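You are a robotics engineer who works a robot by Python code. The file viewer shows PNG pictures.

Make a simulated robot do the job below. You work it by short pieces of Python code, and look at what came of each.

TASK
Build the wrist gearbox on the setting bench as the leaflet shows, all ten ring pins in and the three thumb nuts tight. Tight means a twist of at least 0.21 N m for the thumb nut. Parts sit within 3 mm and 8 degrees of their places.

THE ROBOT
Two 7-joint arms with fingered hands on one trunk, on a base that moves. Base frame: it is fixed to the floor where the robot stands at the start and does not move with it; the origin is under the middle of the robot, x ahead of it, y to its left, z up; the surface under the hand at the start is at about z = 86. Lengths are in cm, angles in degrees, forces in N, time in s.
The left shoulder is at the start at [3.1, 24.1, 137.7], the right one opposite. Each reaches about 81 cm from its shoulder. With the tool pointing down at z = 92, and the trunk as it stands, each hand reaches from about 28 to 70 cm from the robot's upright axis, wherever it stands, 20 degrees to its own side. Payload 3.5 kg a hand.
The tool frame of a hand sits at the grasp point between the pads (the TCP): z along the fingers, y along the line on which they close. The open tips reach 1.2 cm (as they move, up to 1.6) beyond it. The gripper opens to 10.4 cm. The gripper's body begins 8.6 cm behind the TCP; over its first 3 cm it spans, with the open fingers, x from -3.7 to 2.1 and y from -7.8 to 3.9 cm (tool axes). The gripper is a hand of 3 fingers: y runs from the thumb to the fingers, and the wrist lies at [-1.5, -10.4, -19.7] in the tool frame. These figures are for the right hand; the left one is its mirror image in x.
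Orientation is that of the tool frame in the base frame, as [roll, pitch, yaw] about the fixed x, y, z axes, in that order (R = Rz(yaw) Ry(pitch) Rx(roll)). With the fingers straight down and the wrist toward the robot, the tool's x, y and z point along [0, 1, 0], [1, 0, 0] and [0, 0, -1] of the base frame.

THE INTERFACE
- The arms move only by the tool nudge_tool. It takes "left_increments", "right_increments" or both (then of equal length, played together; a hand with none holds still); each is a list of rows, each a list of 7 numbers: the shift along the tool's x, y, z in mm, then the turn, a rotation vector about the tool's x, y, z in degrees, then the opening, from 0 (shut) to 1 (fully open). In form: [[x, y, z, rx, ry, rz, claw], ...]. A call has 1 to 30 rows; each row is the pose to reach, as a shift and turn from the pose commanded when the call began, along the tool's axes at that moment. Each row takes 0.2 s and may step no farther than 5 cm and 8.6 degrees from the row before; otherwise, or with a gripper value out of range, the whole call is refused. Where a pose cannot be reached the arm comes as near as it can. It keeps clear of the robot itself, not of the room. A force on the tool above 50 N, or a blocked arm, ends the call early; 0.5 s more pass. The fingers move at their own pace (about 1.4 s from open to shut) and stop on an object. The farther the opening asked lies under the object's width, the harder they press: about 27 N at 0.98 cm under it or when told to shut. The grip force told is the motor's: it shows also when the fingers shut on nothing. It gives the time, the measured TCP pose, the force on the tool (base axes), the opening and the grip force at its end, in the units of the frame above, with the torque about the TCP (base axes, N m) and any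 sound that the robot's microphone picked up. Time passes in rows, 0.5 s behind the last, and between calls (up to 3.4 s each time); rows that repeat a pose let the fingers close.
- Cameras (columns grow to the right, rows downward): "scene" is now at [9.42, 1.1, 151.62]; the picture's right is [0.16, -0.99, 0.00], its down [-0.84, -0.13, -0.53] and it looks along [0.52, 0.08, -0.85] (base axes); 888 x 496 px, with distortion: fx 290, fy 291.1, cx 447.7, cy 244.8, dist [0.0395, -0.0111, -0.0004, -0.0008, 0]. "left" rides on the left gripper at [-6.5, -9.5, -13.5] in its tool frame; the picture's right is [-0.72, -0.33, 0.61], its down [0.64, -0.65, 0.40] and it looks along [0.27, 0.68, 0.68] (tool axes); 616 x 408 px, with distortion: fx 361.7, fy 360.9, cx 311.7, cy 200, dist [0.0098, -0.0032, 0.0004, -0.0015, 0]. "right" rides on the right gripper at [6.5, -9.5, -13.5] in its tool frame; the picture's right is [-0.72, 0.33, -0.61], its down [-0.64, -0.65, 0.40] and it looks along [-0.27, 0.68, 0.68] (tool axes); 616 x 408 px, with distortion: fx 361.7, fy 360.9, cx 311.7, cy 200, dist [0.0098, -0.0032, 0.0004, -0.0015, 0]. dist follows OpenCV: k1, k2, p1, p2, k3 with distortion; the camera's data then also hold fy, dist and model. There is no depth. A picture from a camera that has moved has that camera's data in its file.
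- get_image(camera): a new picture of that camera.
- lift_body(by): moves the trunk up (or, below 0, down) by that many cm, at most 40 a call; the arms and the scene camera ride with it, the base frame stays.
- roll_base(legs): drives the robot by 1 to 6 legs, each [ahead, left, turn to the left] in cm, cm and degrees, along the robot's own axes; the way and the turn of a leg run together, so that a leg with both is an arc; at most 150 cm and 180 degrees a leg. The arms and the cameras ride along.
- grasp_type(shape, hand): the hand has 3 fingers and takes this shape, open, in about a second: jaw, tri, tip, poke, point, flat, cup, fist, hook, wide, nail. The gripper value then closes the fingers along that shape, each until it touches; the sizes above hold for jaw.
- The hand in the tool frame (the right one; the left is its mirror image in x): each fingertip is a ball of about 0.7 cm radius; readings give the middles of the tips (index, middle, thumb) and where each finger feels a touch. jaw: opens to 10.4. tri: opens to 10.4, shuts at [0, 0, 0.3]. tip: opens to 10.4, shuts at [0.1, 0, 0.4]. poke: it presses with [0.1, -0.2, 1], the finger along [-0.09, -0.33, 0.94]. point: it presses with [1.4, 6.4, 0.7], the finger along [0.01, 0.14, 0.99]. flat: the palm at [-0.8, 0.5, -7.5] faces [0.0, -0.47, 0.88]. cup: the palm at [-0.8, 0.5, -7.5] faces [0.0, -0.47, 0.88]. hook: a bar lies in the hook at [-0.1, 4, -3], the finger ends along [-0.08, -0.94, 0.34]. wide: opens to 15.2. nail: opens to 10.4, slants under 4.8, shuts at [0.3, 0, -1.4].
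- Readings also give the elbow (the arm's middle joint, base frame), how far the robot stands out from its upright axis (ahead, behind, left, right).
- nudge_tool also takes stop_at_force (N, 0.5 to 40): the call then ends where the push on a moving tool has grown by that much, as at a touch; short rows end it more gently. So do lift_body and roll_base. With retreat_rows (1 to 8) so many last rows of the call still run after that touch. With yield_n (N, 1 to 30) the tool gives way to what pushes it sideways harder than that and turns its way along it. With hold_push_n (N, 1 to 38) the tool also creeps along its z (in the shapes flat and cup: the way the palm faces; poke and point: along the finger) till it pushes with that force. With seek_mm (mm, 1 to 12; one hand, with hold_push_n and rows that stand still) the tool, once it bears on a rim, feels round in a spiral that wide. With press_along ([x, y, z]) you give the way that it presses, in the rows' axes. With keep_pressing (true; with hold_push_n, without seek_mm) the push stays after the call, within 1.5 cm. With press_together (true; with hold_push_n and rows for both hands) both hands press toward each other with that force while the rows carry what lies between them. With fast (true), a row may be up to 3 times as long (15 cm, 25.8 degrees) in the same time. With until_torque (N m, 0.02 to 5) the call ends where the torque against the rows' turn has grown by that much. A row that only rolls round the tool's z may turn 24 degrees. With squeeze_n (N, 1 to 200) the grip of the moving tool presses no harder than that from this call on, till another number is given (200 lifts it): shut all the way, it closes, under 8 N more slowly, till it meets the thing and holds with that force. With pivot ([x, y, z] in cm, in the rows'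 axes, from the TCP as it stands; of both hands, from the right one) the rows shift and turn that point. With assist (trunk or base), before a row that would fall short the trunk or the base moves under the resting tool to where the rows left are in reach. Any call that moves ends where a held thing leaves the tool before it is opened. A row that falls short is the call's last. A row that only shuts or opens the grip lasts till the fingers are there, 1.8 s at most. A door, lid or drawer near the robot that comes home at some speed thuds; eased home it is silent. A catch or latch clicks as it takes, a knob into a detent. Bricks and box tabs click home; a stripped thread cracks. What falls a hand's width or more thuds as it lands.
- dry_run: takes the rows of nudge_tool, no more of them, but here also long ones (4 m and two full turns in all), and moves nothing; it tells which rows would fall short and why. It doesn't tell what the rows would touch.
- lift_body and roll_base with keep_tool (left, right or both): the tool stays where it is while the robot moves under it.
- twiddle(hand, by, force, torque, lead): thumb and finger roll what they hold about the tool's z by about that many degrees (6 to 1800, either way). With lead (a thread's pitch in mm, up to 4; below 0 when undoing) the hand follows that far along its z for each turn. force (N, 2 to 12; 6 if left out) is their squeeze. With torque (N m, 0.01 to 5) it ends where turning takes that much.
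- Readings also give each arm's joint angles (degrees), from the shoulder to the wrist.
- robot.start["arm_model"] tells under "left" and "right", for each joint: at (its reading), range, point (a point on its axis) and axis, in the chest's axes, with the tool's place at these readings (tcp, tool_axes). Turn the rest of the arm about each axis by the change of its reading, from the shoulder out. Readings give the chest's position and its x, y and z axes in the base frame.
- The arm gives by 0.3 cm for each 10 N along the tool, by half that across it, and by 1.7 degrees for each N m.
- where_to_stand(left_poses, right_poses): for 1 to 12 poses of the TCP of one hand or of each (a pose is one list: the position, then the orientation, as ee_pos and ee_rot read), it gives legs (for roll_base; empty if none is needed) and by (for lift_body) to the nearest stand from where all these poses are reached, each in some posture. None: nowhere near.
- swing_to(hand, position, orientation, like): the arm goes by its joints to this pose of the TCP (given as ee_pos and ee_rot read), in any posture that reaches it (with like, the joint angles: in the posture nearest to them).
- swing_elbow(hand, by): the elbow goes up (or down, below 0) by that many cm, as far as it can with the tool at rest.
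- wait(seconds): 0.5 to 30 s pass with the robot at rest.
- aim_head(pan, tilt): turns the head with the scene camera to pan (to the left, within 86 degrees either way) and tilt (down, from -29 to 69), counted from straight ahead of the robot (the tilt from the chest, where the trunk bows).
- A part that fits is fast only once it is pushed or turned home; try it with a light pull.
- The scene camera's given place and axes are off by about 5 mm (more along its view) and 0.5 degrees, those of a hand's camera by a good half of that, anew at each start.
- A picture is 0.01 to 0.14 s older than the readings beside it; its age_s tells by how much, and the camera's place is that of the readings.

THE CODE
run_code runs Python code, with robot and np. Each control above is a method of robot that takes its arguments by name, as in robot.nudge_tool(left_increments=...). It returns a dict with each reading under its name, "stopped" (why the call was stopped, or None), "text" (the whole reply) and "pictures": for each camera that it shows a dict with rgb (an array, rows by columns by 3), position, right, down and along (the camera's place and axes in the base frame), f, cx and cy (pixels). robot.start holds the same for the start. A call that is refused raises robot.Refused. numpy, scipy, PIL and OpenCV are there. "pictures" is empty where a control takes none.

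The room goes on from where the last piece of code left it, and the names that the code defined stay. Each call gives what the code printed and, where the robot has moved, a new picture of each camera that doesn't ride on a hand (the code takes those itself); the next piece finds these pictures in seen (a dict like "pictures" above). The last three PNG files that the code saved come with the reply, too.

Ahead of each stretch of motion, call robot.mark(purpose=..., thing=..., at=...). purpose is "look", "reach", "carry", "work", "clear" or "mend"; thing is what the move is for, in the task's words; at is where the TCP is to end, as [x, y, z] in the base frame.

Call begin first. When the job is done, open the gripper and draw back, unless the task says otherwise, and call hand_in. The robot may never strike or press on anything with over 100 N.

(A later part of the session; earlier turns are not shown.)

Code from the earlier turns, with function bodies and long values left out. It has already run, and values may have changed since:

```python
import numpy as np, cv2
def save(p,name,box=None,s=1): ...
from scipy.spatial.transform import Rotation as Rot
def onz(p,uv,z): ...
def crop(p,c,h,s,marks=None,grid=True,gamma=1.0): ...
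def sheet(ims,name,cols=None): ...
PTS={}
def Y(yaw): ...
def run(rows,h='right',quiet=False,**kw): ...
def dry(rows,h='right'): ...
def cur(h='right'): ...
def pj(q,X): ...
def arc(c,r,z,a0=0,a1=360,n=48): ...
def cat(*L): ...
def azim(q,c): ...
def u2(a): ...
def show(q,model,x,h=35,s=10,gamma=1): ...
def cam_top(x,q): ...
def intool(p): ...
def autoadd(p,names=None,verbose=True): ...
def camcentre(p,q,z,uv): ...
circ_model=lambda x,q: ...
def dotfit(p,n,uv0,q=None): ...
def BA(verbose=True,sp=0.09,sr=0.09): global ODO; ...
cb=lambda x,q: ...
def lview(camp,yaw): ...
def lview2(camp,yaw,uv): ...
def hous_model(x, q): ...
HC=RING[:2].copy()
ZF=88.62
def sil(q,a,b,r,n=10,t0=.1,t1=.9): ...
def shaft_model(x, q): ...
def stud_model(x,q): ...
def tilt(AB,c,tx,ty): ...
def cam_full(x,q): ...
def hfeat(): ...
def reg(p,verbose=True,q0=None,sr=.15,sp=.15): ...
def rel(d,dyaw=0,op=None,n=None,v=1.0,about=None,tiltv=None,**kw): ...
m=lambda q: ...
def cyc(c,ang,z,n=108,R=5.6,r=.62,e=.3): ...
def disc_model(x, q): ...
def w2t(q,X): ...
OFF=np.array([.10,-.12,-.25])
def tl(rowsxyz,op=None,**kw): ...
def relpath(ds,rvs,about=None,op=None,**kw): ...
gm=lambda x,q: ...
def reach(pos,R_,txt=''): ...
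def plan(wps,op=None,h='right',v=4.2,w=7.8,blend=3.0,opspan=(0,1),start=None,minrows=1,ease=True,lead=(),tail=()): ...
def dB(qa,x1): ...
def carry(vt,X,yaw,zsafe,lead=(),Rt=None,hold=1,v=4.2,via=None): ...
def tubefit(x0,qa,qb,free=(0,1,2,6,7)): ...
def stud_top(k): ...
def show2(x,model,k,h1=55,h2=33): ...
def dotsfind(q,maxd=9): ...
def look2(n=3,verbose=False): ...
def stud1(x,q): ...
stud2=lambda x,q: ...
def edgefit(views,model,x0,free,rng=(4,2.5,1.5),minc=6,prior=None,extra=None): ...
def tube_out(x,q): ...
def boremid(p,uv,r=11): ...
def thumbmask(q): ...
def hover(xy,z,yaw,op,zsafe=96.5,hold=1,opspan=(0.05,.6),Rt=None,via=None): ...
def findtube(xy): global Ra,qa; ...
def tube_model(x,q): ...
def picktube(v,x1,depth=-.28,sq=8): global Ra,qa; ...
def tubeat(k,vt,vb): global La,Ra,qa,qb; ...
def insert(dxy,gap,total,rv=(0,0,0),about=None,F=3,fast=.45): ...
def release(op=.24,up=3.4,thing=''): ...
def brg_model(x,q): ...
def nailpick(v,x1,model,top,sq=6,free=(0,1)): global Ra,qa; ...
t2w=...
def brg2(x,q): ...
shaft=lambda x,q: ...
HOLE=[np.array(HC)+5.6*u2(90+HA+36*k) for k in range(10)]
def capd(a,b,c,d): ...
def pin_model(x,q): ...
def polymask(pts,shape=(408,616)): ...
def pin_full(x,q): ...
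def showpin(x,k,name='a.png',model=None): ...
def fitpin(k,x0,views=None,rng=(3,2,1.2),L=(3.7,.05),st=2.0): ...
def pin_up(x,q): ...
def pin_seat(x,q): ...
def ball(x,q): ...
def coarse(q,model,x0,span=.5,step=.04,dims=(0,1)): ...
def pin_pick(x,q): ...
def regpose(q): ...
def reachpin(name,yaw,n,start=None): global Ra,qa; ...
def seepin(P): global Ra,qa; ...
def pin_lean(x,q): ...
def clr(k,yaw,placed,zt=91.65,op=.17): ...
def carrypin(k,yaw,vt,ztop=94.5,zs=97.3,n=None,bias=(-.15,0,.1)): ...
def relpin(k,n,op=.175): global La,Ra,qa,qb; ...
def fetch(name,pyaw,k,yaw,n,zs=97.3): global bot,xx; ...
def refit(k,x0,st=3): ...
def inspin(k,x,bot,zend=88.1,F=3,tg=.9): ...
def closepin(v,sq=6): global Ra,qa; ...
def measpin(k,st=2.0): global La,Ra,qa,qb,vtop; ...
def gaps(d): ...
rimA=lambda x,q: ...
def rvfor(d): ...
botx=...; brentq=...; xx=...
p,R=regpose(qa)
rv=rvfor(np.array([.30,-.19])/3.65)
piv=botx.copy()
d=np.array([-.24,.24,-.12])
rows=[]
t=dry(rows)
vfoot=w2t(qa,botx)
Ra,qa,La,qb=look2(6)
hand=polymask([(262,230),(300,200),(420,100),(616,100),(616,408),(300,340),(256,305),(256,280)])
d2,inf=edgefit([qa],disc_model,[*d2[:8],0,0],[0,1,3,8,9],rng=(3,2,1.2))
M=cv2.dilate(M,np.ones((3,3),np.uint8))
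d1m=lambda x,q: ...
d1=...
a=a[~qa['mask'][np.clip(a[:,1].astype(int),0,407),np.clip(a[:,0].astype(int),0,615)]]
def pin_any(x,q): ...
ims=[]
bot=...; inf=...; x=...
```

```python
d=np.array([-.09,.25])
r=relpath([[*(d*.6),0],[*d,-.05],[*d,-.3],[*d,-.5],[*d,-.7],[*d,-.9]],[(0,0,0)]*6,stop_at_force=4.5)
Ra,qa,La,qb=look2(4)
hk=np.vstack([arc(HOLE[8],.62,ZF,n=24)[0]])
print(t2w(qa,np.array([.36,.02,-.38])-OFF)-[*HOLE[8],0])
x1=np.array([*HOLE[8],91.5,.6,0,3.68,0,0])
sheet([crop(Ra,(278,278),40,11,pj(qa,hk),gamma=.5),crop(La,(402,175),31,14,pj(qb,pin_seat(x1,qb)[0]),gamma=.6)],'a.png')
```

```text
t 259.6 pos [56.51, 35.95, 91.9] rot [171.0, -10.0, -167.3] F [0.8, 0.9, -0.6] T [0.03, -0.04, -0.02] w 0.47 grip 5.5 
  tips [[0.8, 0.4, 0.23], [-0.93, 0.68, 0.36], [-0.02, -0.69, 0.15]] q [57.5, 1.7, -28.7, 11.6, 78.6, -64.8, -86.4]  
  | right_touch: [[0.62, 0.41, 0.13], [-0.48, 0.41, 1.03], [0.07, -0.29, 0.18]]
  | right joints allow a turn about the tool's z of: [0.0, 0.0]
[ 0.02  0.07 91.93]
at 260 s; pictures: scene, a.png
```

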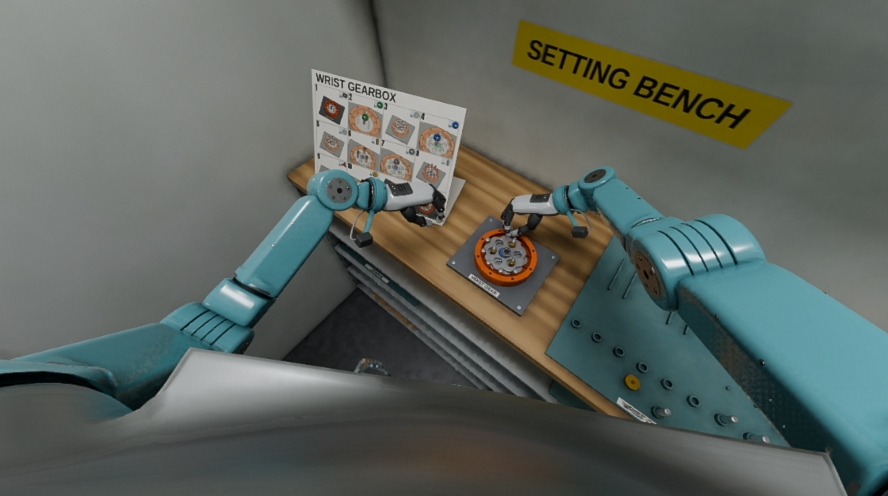

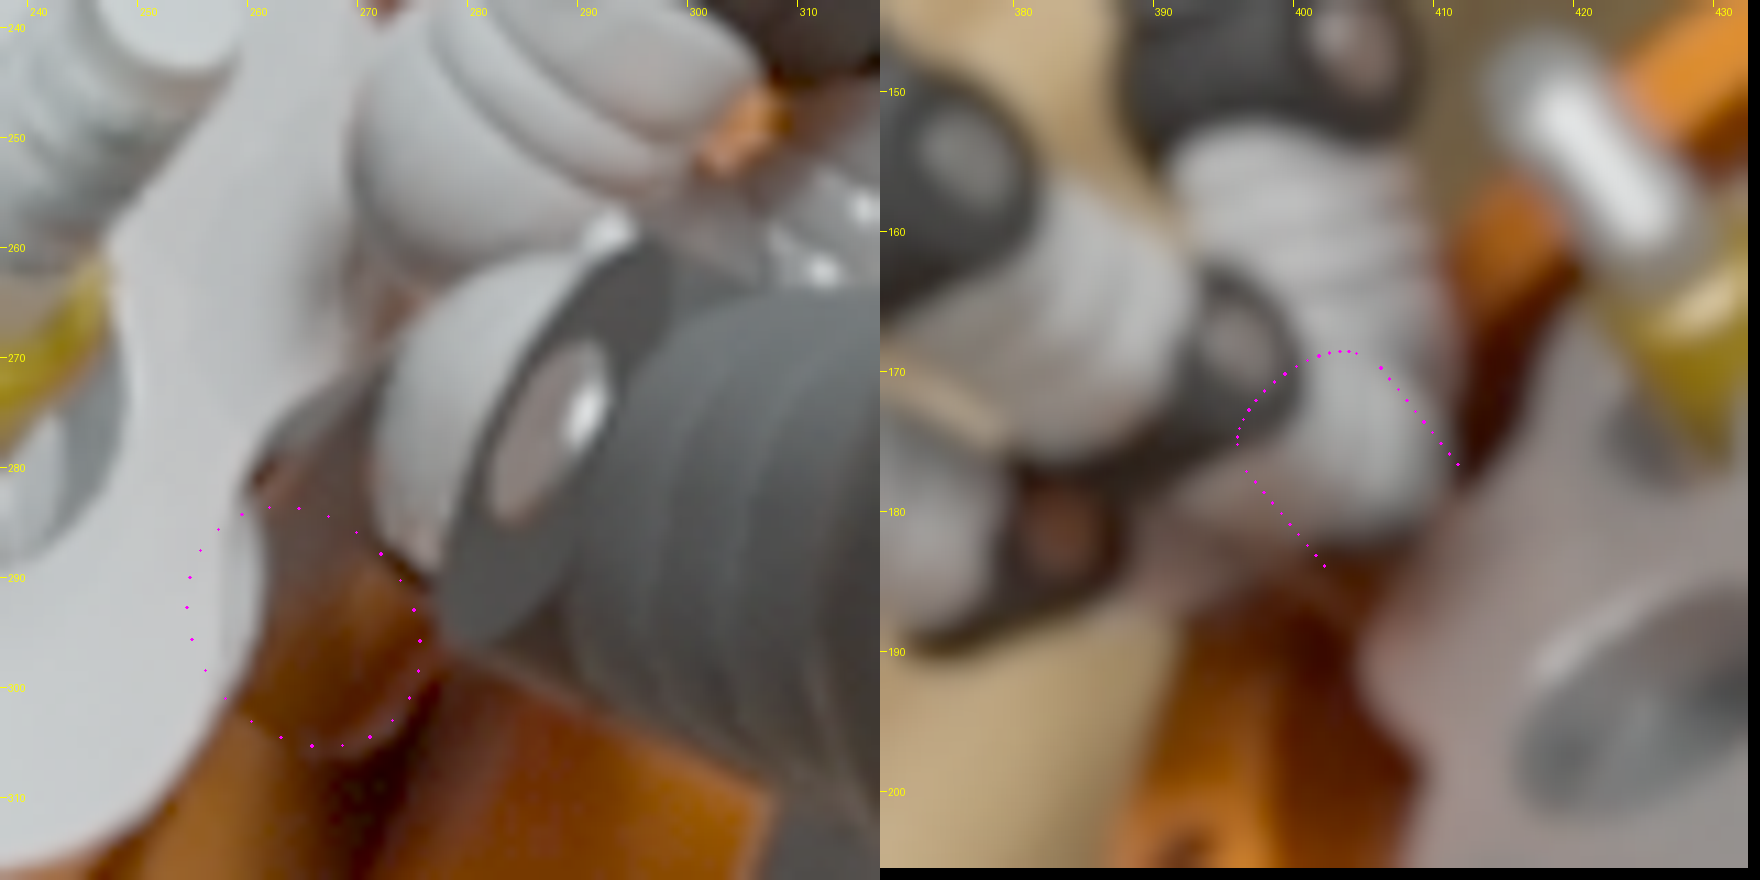

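```python
p,R=regpose(qa);piv=np.array([*HOLE[8],88.3]);rv=rvfor(np.array([-.27,.10])/3.3)
r=relpath([[0,0,-.08],[0,0,-.16],[0,0,-.2]],[rv*.4,rv*.8,rv],piv-p,stop_at_force=5)
Ra,qa,La,qb=look2(4);qa['mask']=hand
d2,inf=edgefit([qa],disc_model,[*d2[:8],0,0],[0,1,3,8,9],rng=(3,2,1.2));print(d2,inf,d2[:2]-HC,'\ngaps2',gaps(d2))
print(t2w(qa,np.array([.33,.02,-.4])-OFF)-[*HOLE[8],0])
sheet([crop(Ra,(278,278),40,11,pj(qa,hk),gamma=.5),crop(La,(402,175),31,14,pj(qb,pin_seat(x1,qb)[0]),gamma=.6)],'a.png')
```

```text
t 260.6 pos [56.28, 35.96, 91.79] rot [173.5, -5.7, -167.6] F [1.6, 0.6, 0.6] T [0.02, -0.03, -0.04] w 0.47 grip 5.0 
  tips [[0.8, 0.4, 0.23], [-0.93, 0.68, 0.36], [-0.02, -0.69, 0.15]] q [48.2, 7.0, -32.5, 35.4, 73.0, -63.4, -73.1]  
  | right_touch: [[0.5, 0.29, 0.19], [-0.46, 0.56, 0.88], [0.03, -0.26, 0.19]]
  | right joints allow a turn about the tool's z of: [140.0, 0.0]
[ 51.06  34.48  90.2  270.59   3.1    1.05   1.54   0.67   0.41   0.31] n=219 inl=0.69 med=0.31 [-0.08  0.33] 
gaps2 [0.03 0.   0.02 0.05 0.08 0.11 0.13 0.13 0.13 0.11]
[-0.17  0.1  91.76]
at 261 s; pictures: scene, a.png
```

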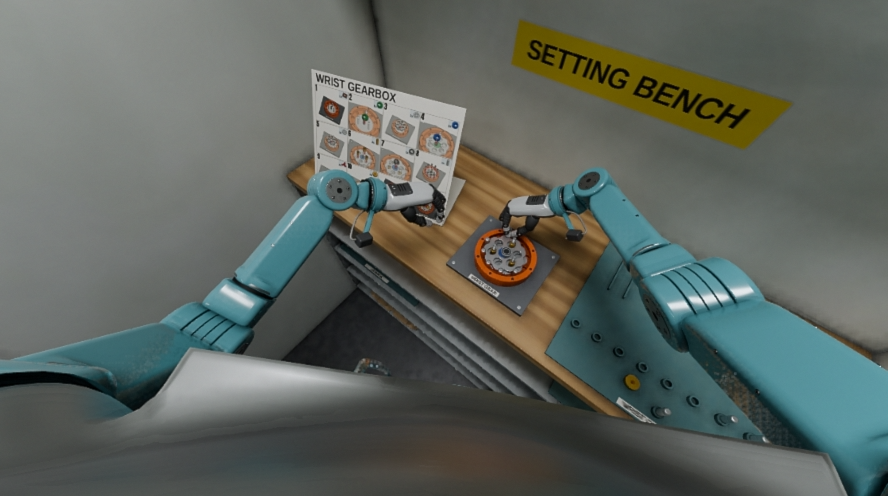

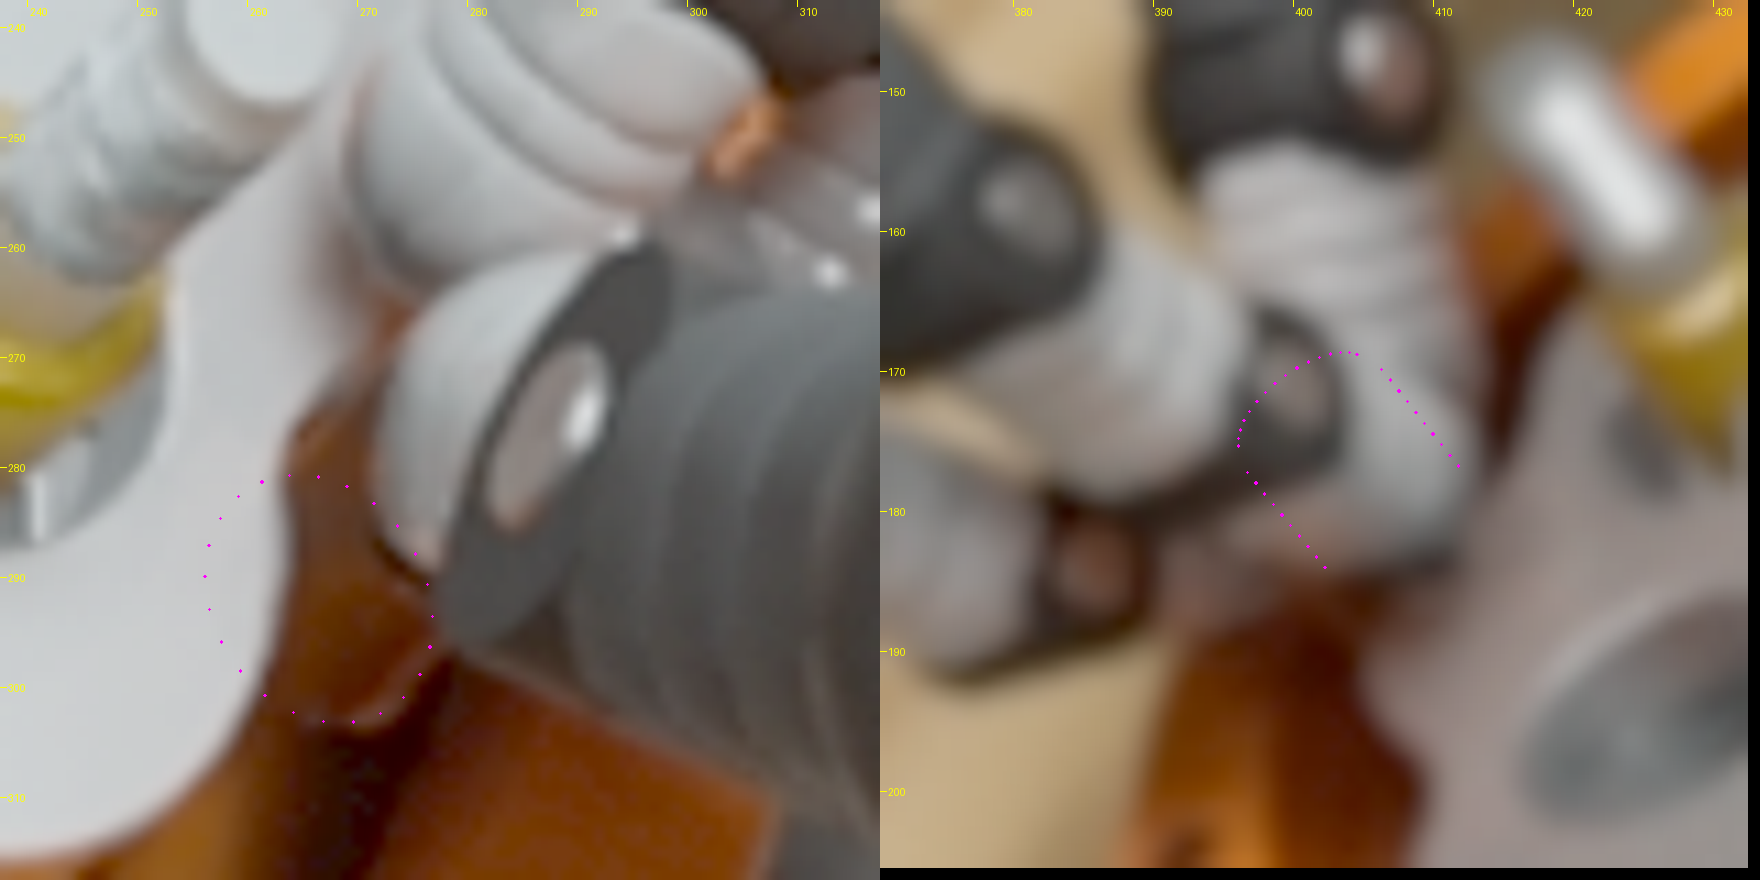

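```python
p,R=cur();robot.mark(purpose="clear",thing="ring pin 6",at=[float(p[0]),float(p[1]),float(p[2]+3.6)])
rvu=np.degrees(Rot.from_matrix(Y(190)@R.T).as_rotvec())
r=relpath([[.12,-.06,0],[.12,-.06,0.1],[.12,-.06,.7],[.1,-.1,2.1],[0,-.2,3.6]],[[0,0,0],[0,0,0],rvu*.1,rvu*.5,rvu],op=.18,quiet=True)
Ra,qa,La,qb=look2(3)
qa['mask']=polymask([(258,298),(262,286),(270,279),(282,275),(330,272),(330,350),(265,330)])
xs,inf=edgefit([qa,qb],pin_seat,x1,[0,1,2],rng=(2,1.2),minc=4);print('seated?',xs[:3],inf,xs[:2]-HOLE[8])
sheet([show(qa,pin_seat,x1,35,10,gamma=.7),show(qb,pin_seat,x1,35,10,gamma=.7)],'b.png')
qa['mask']=polymask([(258,298),(270,230),(300,200),(420,100),(616,100),(616,408),(300,350),(265,330)])
d2,inf=edgefit([qa],disc_model,[*d2[:8],0,0],[0,1,3,8,9],rng=(3,2,1.2));print(d2,inf,d2[:2]-HC,'\ngaps2',gaps(d2));save(Ra,'a.png',s=2)
```

```text
seated? [56.41 35.92 91.46] n=58 inl=0.55 med=0.44 [-0.03 -0.05]
[ 51.06  34.48  90.2  270.58   3.1    1.05   1.54   0.67   0.74   0.07] n=239 inl=0.72 med=0.30 [-0.08  0.33] 
gaps2 [0.03 0.01 0.03 0.06 0.08 0.11 0.12 0.13 0.13 0.1 ]
at 262 s; pictures: scene, b.png, a.png
```

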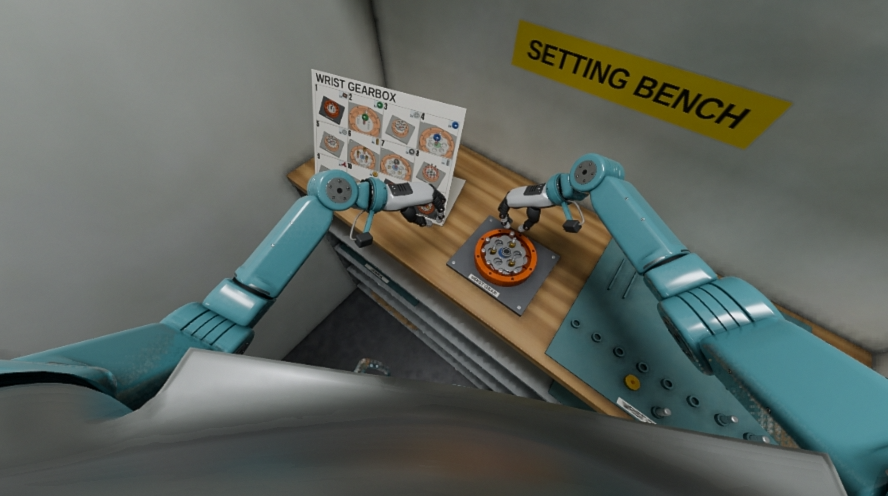

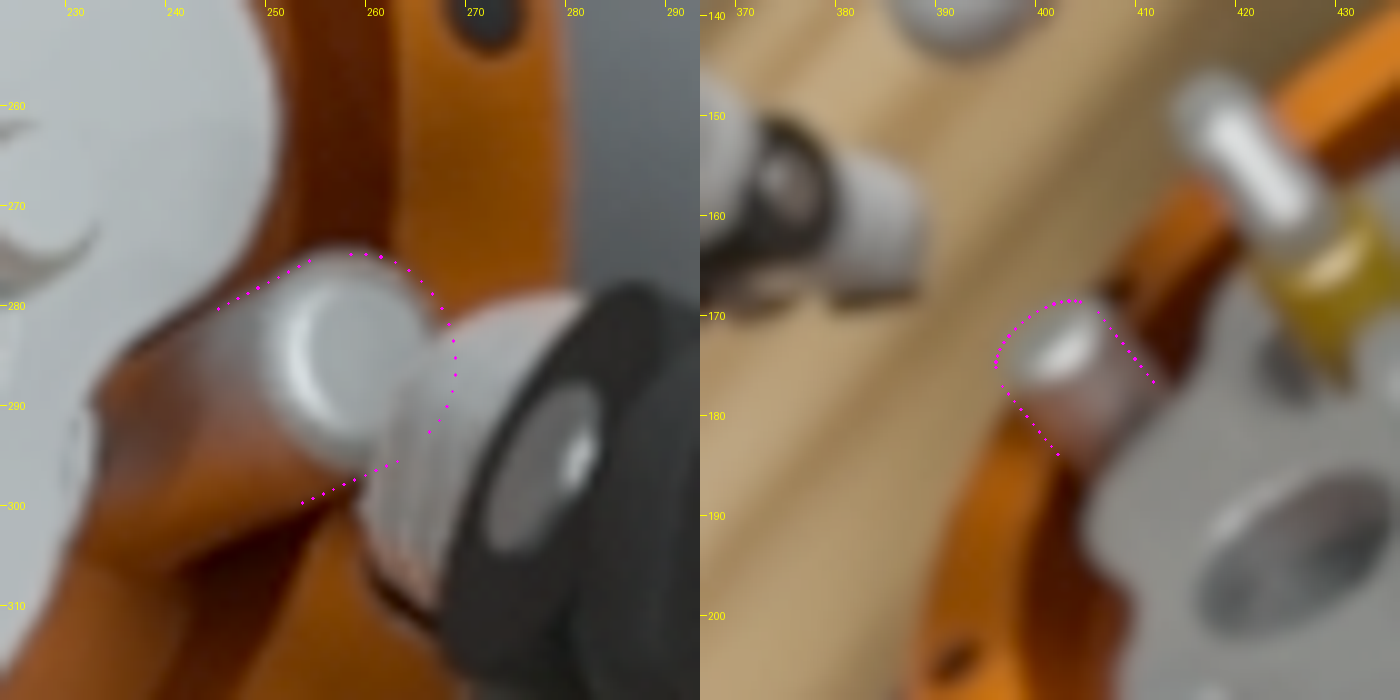

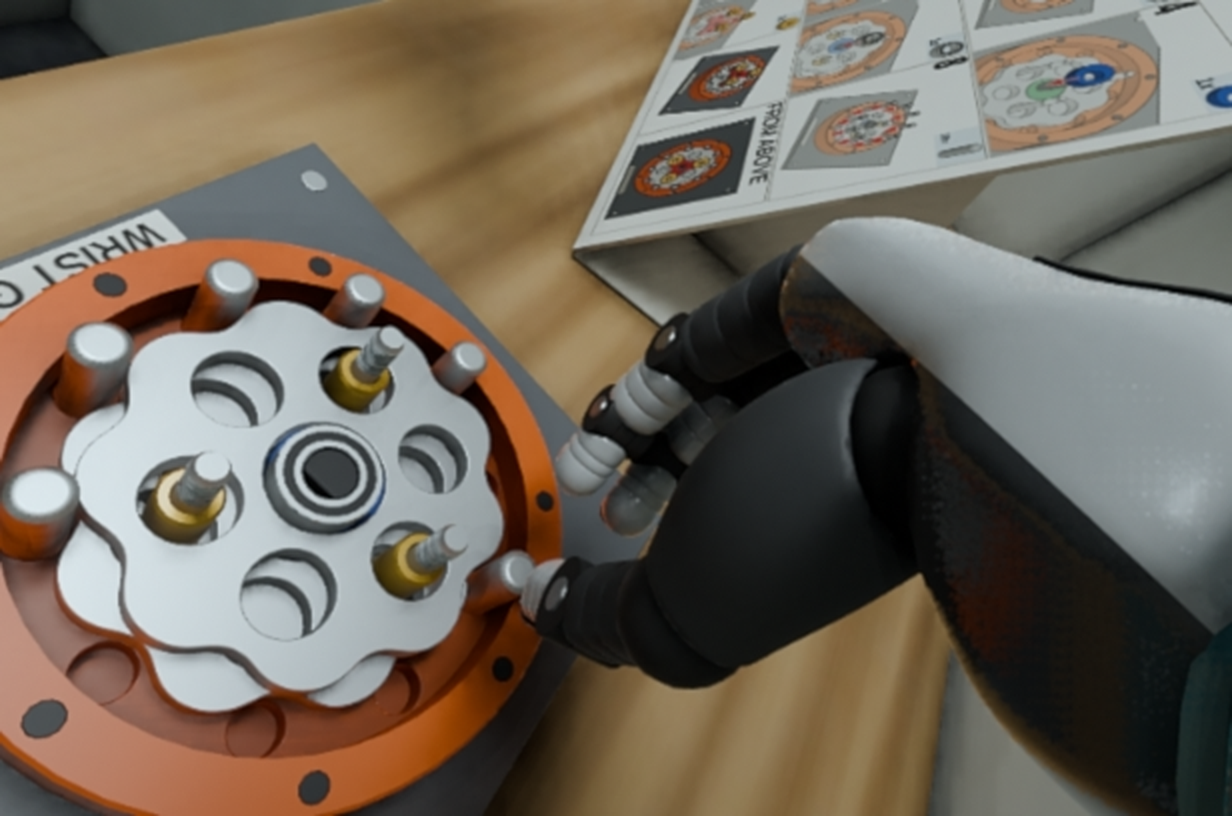

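```python
ok=fetch('p9',118,9,140,7,zs=97.4)
```

```text
t 265.5 pos [41.53, -6.75, 90.16] rot [179.6, 0.1, 118.4] F [0.3, 0.7, -0.3] T [0.03, 0.0, 0.02] w 2.77 grip 0.1 
  tips [[0.86, 1.98, 0.4], [-0.78, 1.98, 0.35], [-0.03, -2.04, 0.2]] q [-56.2, 33.2, 15.1, 124.3, 21.1, -32.2, 17.8]  
  | right joints allow a turn about the tool's z of: [40.0, -30.0]
pin [41.5  -6.89 90.28] n=34 inl=0.82 med=0.16 tool [ 0.15 -0.33 -0.4 ] corr [ 0.03 -0.47 -0.12]
t 267.2 w 0.38 grip 3.3 F [0.3, -0.5, -0.5] tips [[0.9, 0.58, 0.37], [-0.93, 0.72, 0.41], [0.05, -1.37, 0.36]] touch [[0.4, 0.14, 0.43], [-0.44, 0.37, 0.51], [0.01, -0.71, 0.29]]
t 271.1 pos [54.26, 38.39, 94.43] rot [-180.0, 0.1, 139.5] F [-1.2, 1.0, 0.2] T [-0.01, 0.0, -0.02] w 0.19 grip 4.1 
  tips [[0.93, 0.73, 0.42], [-0.94, 0.71, 0.5], [-0.02, -1.11, 0.32]] q [33.2, 7.9, -40.7, 77.5, 13.2, -62.4, 20.6]  
  | right_touch: [[0.38, 0.29, 0.38], [-0.44, 0.28, 0.59], [0.0, -0.62, 0.29]]
  | right joints allow a turn about the tool's z of: [60.0, -70.0]
[54.22 38.51 94.14  0.6   0.    3.65  0.23 -3.22] n=91 inl=0.73 med=0.22 bottom [54.43 38.52 90.49] off [ 0.07 -0.21] | tool top [ 0.19 -0.11 -0.05] bot [0.05 0.05 3.59] dx [ 0.07 -0.08 -0.15]
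at 271 s; pictures: scene, c.png, a.png
```

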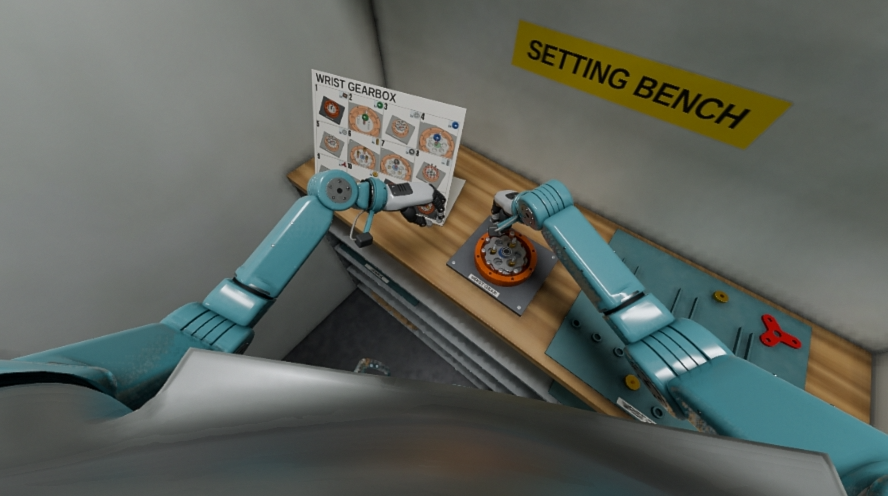

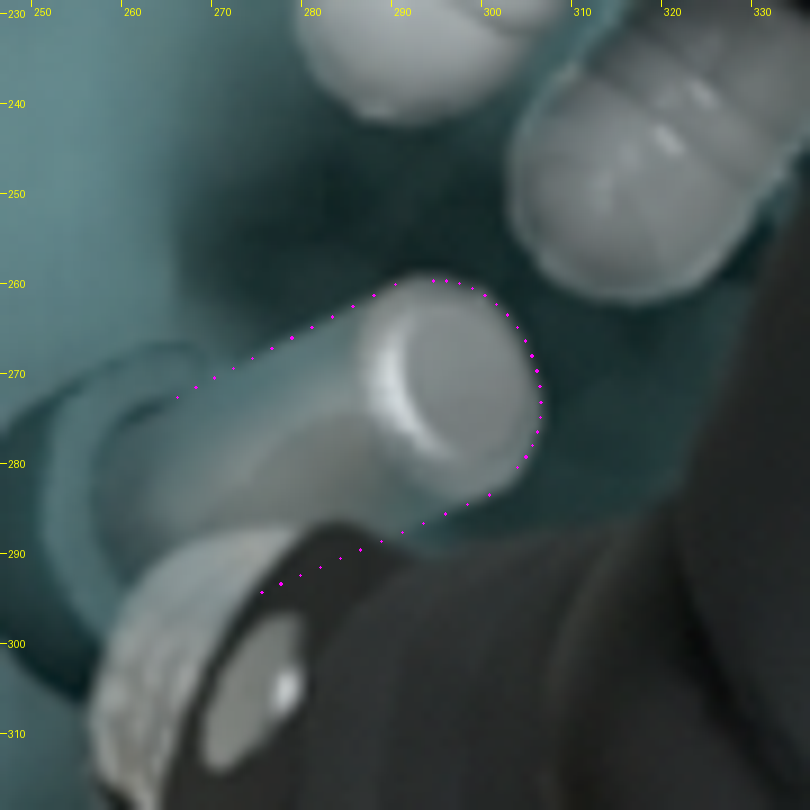

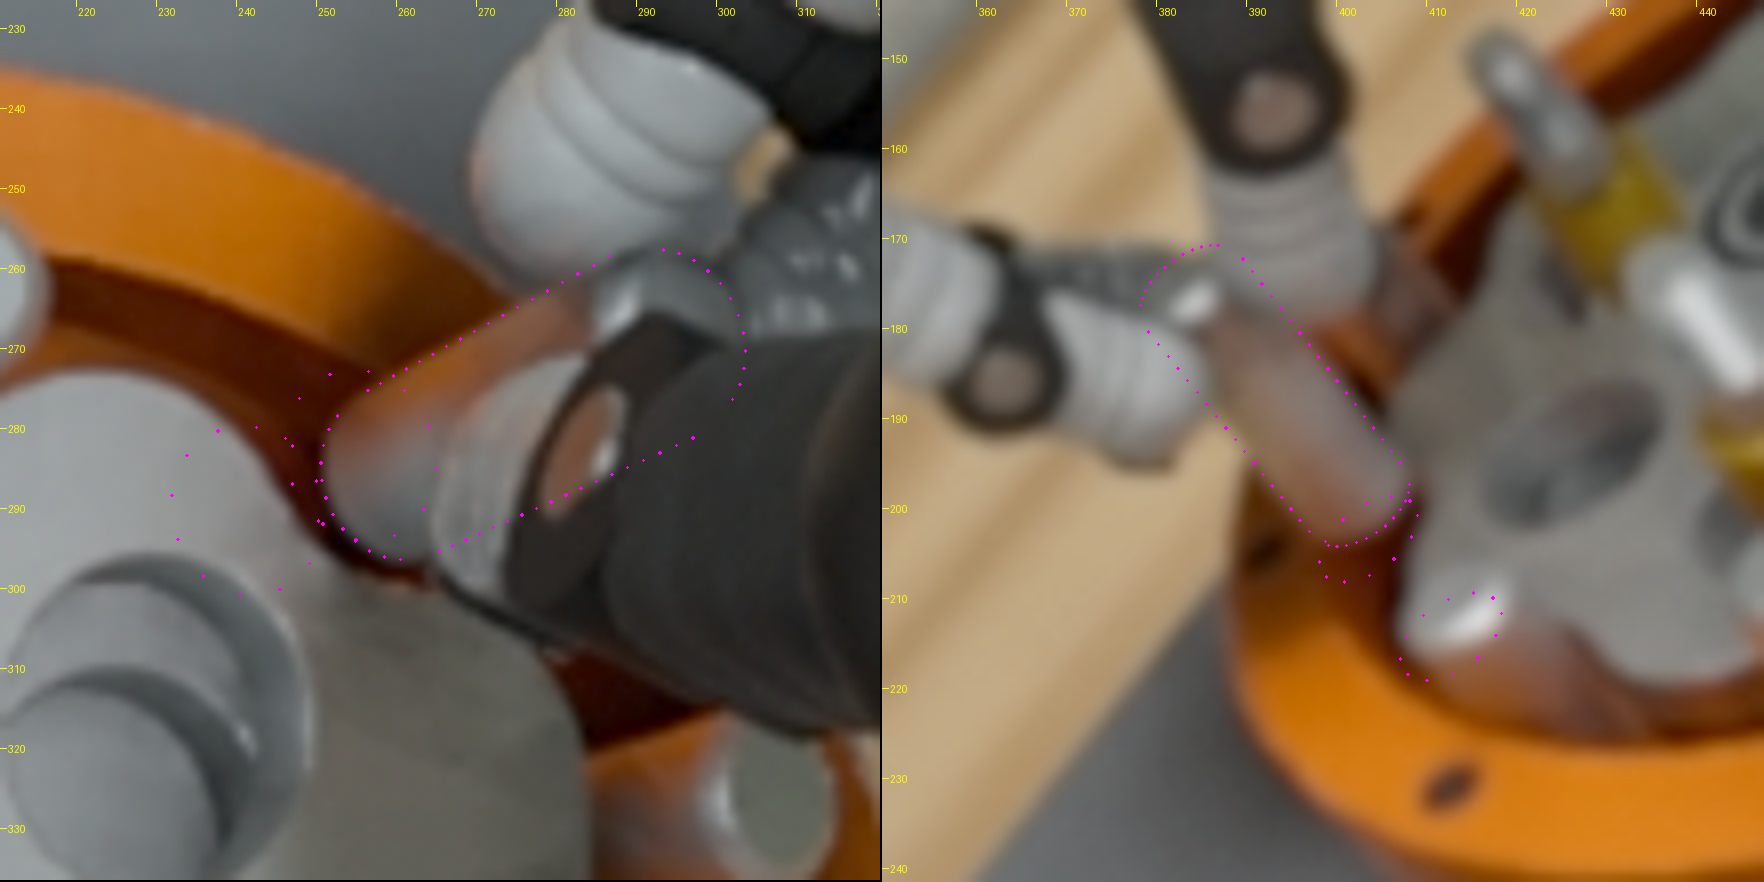

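```python
def inspin(k,x,bot,zend=88.12,F=3,tg=.9,out=.02):
    p,R=regpose(qa);rv=np.array([-x[6],-x[7],0])*tg
    if np.linalg.norm(rv)<1.2: rv=rv*0
    dxy=(HOLE[k]+out*u2(91+36*k)-bot[:2]);z0=bot[2]
    zs=[min(z0-.03,90.66)]+[z for z in (90.35,89.95,89.5,89.05,88.7,88.4,zend) if z<z0-.08]
    return relpath([[*dxy,z-z0] for z in zs],[rv]*len(zs),bot-p,stop_at_force=F)
r=inspin(9,xx,bot,zend=88.15)
if not r['stopped']: relpin(9,7)
else: xx,bot=measpin(9)
```

```text
t 273.1 pos [54.32, 38.64, 91.86] rot [-177.7, -1.7, 139.7] F [-0.1, 0.7, -0.2] T [-0.03, -0.02, 0.0] w 0.26 grip 4.1 
  tips [[0.93, 0.73, 0.42], [-0.94, 0.71, 0.5], [-0.02, -1.11, 0.32]] q [34.3, 6.3, -40.4, 69.9, 16.2, -58.7, 18.2]  
  | right_touch: [[0.46, 0.4, 0.36], [-0.52, 0.42, 0.48], [-0.03, -0.55, 0.27]]
  | right joints allow a turn about the tool's z of: [80.0, -60.0]
t 275.4 seated? [54.34 38.75 91.51] n=63 inl=0.75 med=0.33 [-0.01  0.02]
at 275 s; pictures: scene, b.png
```

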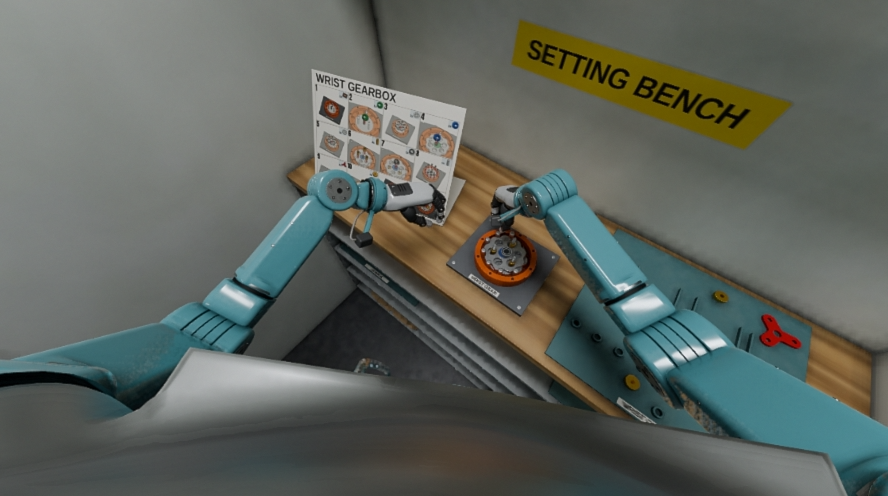

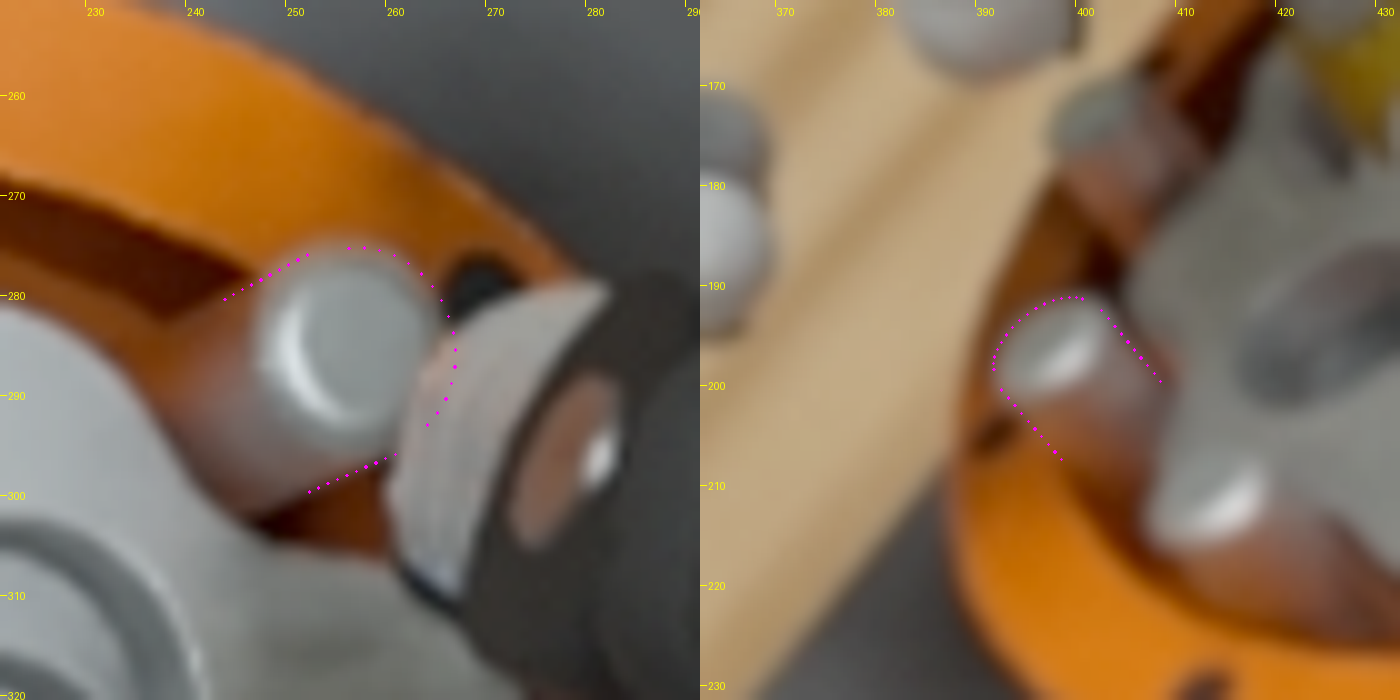

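```python
VP=np.array([.12,.17,-.32])
for nm in ('p6','p7','p8'): PTS[nm]=PTS[nm]+[0,-.2,0]
def closepin(v,sq=6):
    c=v-VP;c=c-np.array([-.48,.70,1.0])*c[2]*.3
    big=np.abs(c).max()>.2
    r=run(([[*map(float,c*10),0,0,0,.225]] if big else [])+[[*map(float,c*10),0,0,0,.19],[*map(float,c*10),0,0,0,0.0]],squeeze_n=sq,quiet=True)
    tp=np.array(r['right_fingertips'],float);tc=r.get('right_touch');print('t',r['time'],'w',r['right_width'],'grip',r['right_finger_force'],'F',r['right_ft_force'],'tips',tp.tolist(),'touch',tc)
    return r
ok=fetch('p6',110,5,130,8,zs=96.6)
```

```text
t 279.4 pos [47.52, -16.71, 90.02] rot [-179.9, 0.1, 110.2] F [-0.5, -0.4, -0.5] T [-0.02, 0.05, 0.0] w 2.55 grip 0.1 
  tips [[0.92, 1.99, 0.37], [-0.9, 1.94, 0.37], [0.02, -2.17, 0.29]] q [-60.7, 45.2, 23.8, 109.8, 37.1, -22.0, 19.7]  
  | right joints allow a turn about the tool's z of: [90.0, -10.0]
pin [ 48.04 -16.52  90.28] n=37 inl=0.78 med=0.29 tool [ 0.06  0.27 -0.51] corr [-0.06  0.1  -0.19]
t 281.3 w 0.43 grip 6.0 F [0.2, 0.3, -0.5] tips [[0.82, 0.7, 0.45], [-0.71, 0.74, 0.29], [-0.04, -1.08, 0.33]] touch [[0.33, 0.37, 0.41], [-0.39, 0.48, 0.59], [-0.04, -0.53, 0.22]]
t 285.0 pos [50.9, 28.02, 94.84] rot [179.7, 0.2, 130.0] F [-0.1, 0.5, 0.4] T [-0.06, 0.0, 0.03] w 0.43 grip 5.8 
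  tips [[0.82, 0.7, 0.45], [-0.71, 0.74, 0.29], [0.0, -1.12, 0.2]] q [12.2, 12.8, -27.8, 104.4, 3.1, -72.4, 21.9]  
  | right_touch: [[0.42, 0.41, 0.43], [-0.52, 0.51, 0.4], [-0.07, -0.44, 0.4]]
  | right joints allow a turn about the tool's z of: [40.0, -160.0]
[50.97 28.34 94.83  0.6   0.    3.65  0.12 -2.79] n=87 inl=0.72 med=0.19 bottom [51.14 28.35 91.18] off [-0.1 -0.2] | tool top [ 0.21 -0.01 -0.32] bot [0.11 0.12 3.33] dx [-0.03 -0.04 -0.12]
at 285 s; pictures: scene, c.png, a.png
```

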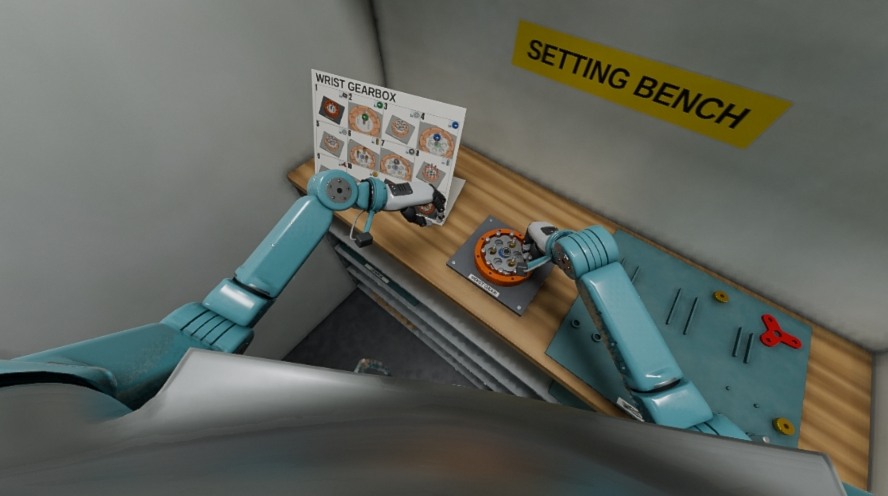

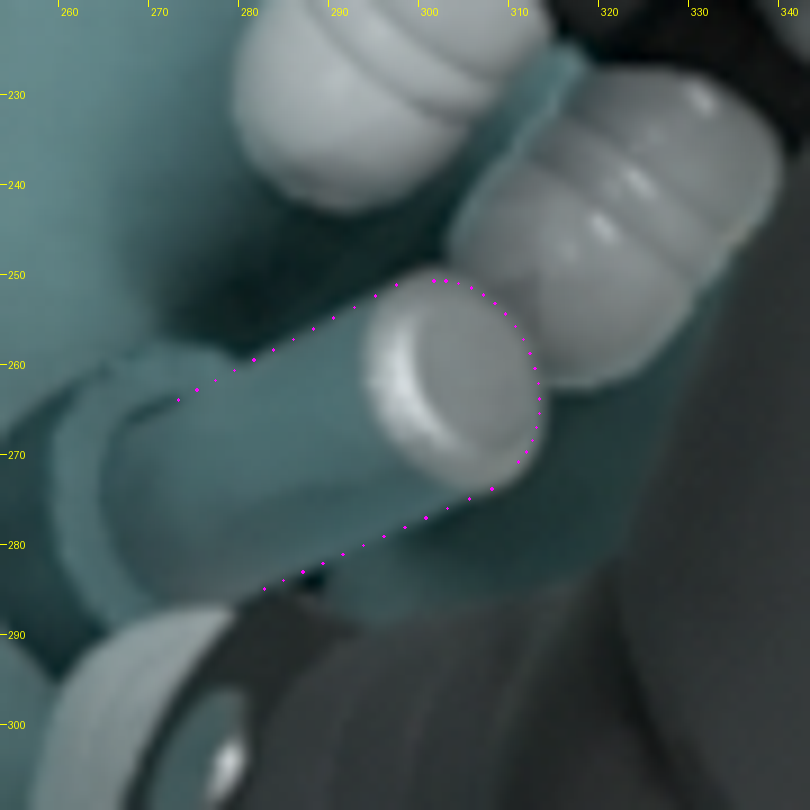

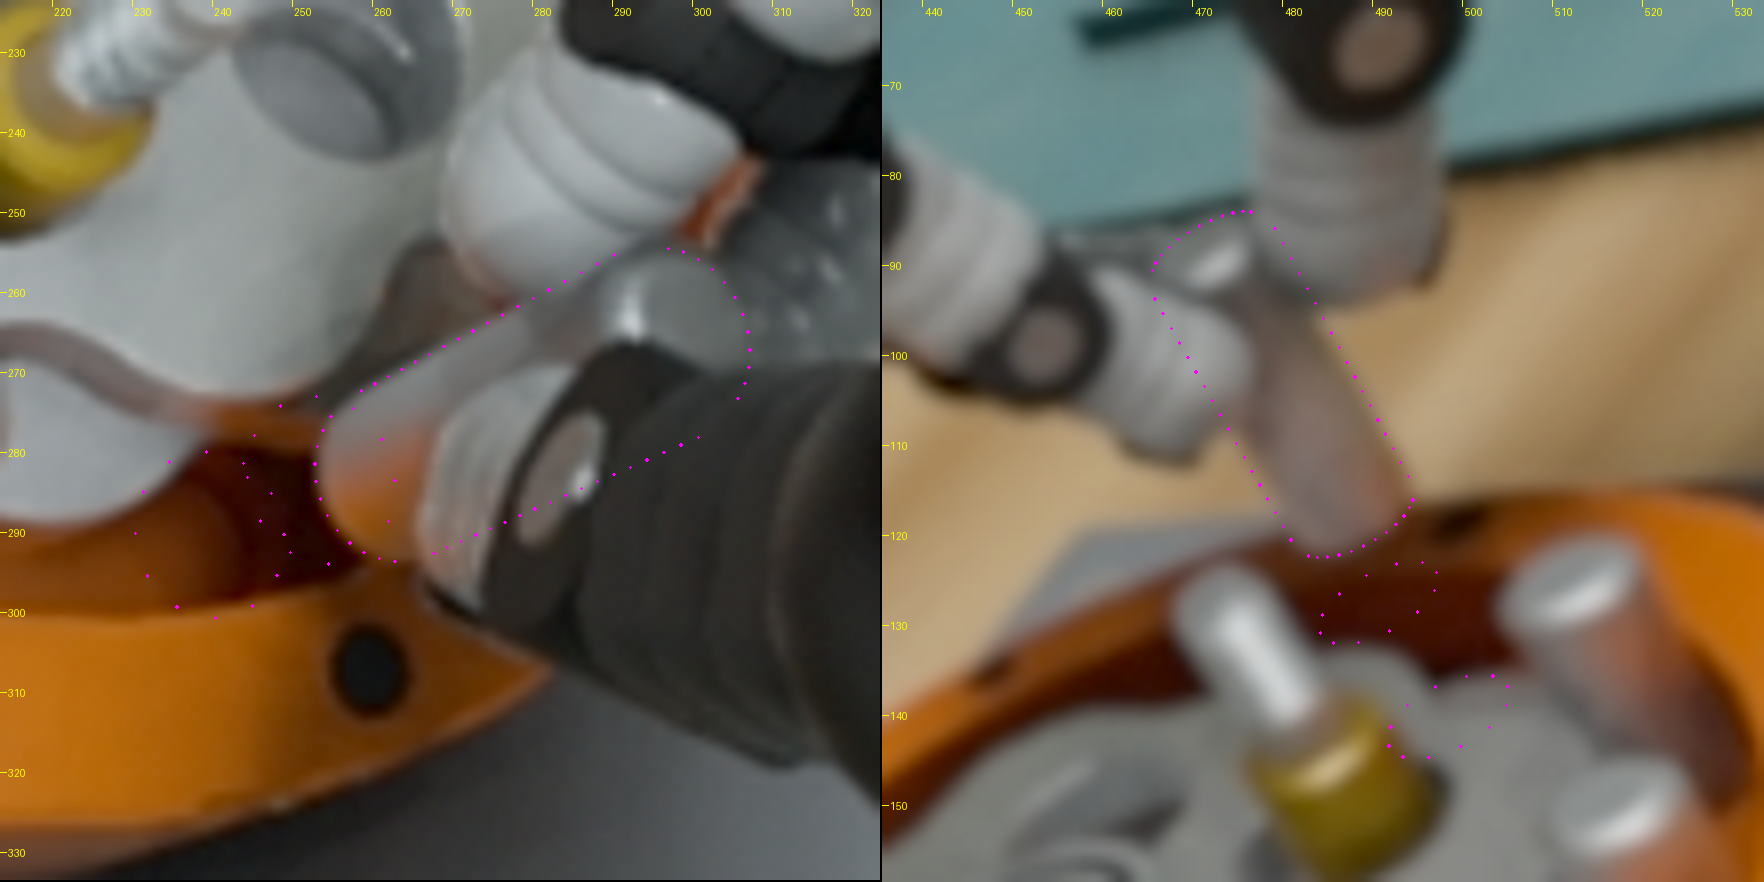

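```python
r=inspin(5,xx,bot,zend=88.2,tg=.8,out=0)
if not r['stopped']: relpin(5,8)
else: xx,bot=measpin(5)
```

```text
t 287.0 pos [51.24, 28.47, 91.77] rot [-178.3, -1.3, 130.0] F [-0.9, -1.0, -0.1] T [-0.01, -0.01, 0.0] w 0.43 grip 5.9 
  tips [[0.82, 0.7, 0.45], [-0.84, 0.72, 0.32], [0.11, -1.12, 0.4]] q [12.9, 12.0, -27.5, 97.4, 4.9, -67.8, 21.1]  
  | right_touch: [[0.51, 0.44, 0.46], [-0.32, 0.34, 0.47], [0.03, -0.54, 0.34]]
  | right joints allow a turn about the tool's z of: [40.0, -120.0]
t 289.2 seated? [51.13 28.61 91.51] n=62 inl=0.74 med=0.21 [-0.12  0.06]
at 289 s; pictures: scene, b.png
```

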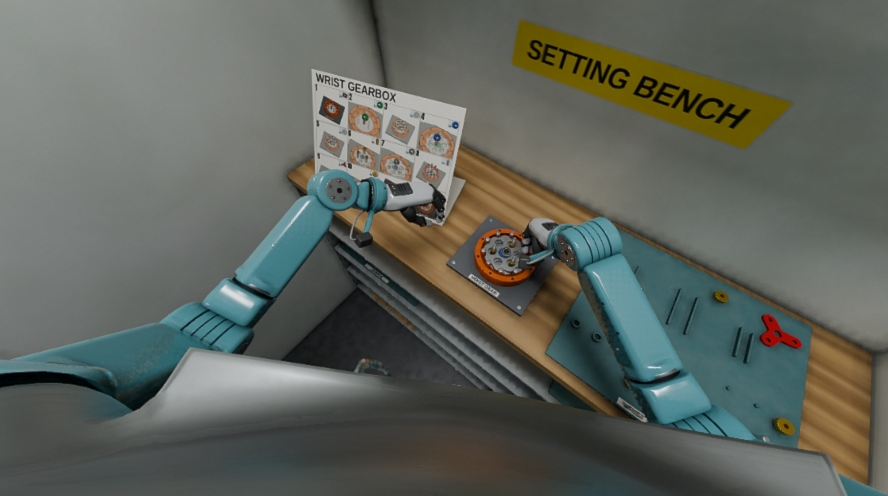

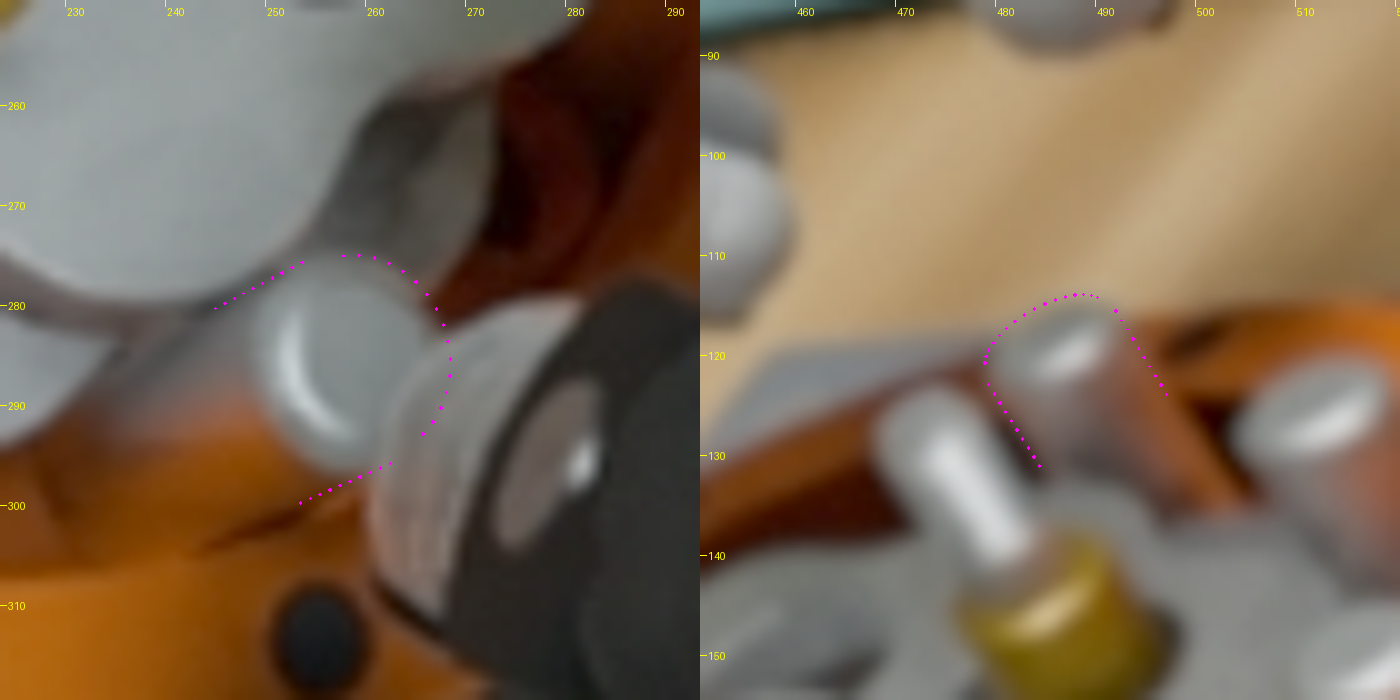

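```python
ok=fetch('p7',100,6,138,9,zs=96.6)
```

```text
t 292.8 pos [47.8, -21.31, 90.12] rot [180.0, -0.4, 100.1] F [0.0, 0.4, 0.9] T [0.02, 0.03, -0.04] w 2.6 grip 0.0 
  tips [[0.84, 1.95, 0.39], [-0.8, 2.02, 0.46], [0.06, -2.06, 0.29]] q [-52.2, 28.5, 35.7, 106.6, 49.8, -34.1, -2.7]  
  | right joints allow a turn about the tool's z of: [70.0, -10.0]
pin [ 47.98 -21.36  90.28] n=38 inl=0.76 med=0.20 tool [ 0.    0.17 -0.43] corr [-0.12 -0.   -0.11]
t 294.7 w 0.41 grip 6.1 F [1.8, -0.3, 0.3] tips [[0.86, 0.72, 0.39], [-0.83, 0.8, 0.39], [0.05, -1.1, 0.29]] touch [[0.48, 0.35, 0.35], [-0.49, 0.51, 0.7], [-0.05, -0.53, 0.17]]
t 298.7 pos [54.23, 29.51, 94.35] rot [-179.9, -0.1, 137.9] F [-0.1, -0.6, -0.4] T [0.01, -0.04, -0.01] w 0.32 grip 5.8 
  tips [[0.94, 0.54, 0.41], [-0.91, 0.65, 0.38], [0.05, -1.1, 0.29]] q [18.6, 13.8, -26.9, 95.0, 13.2, -67.4, 11.4]  
  | right_touch: [[0.38, 0.45, 0.33], [-0.49, 0.47, 0.51], [-0.08, -0.6, 0.31]]
  | right joints allow a turn about the tool's z of: [50.0, -110.0]
[54.37 29.71 94.3   0.6   0.    3.65  0.13 -0.19] n=88 inl=0.73 med=0.25 bottom [54.38 29.72 90.65] off [-0.14  0.04] | tool top [ 0.13  0.04 -0.28] bot [0.12 0.06 3.37] dx [-0.01 -0.01 -0.14]
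at 299 s; pictures: scene, c.png, a.png
```

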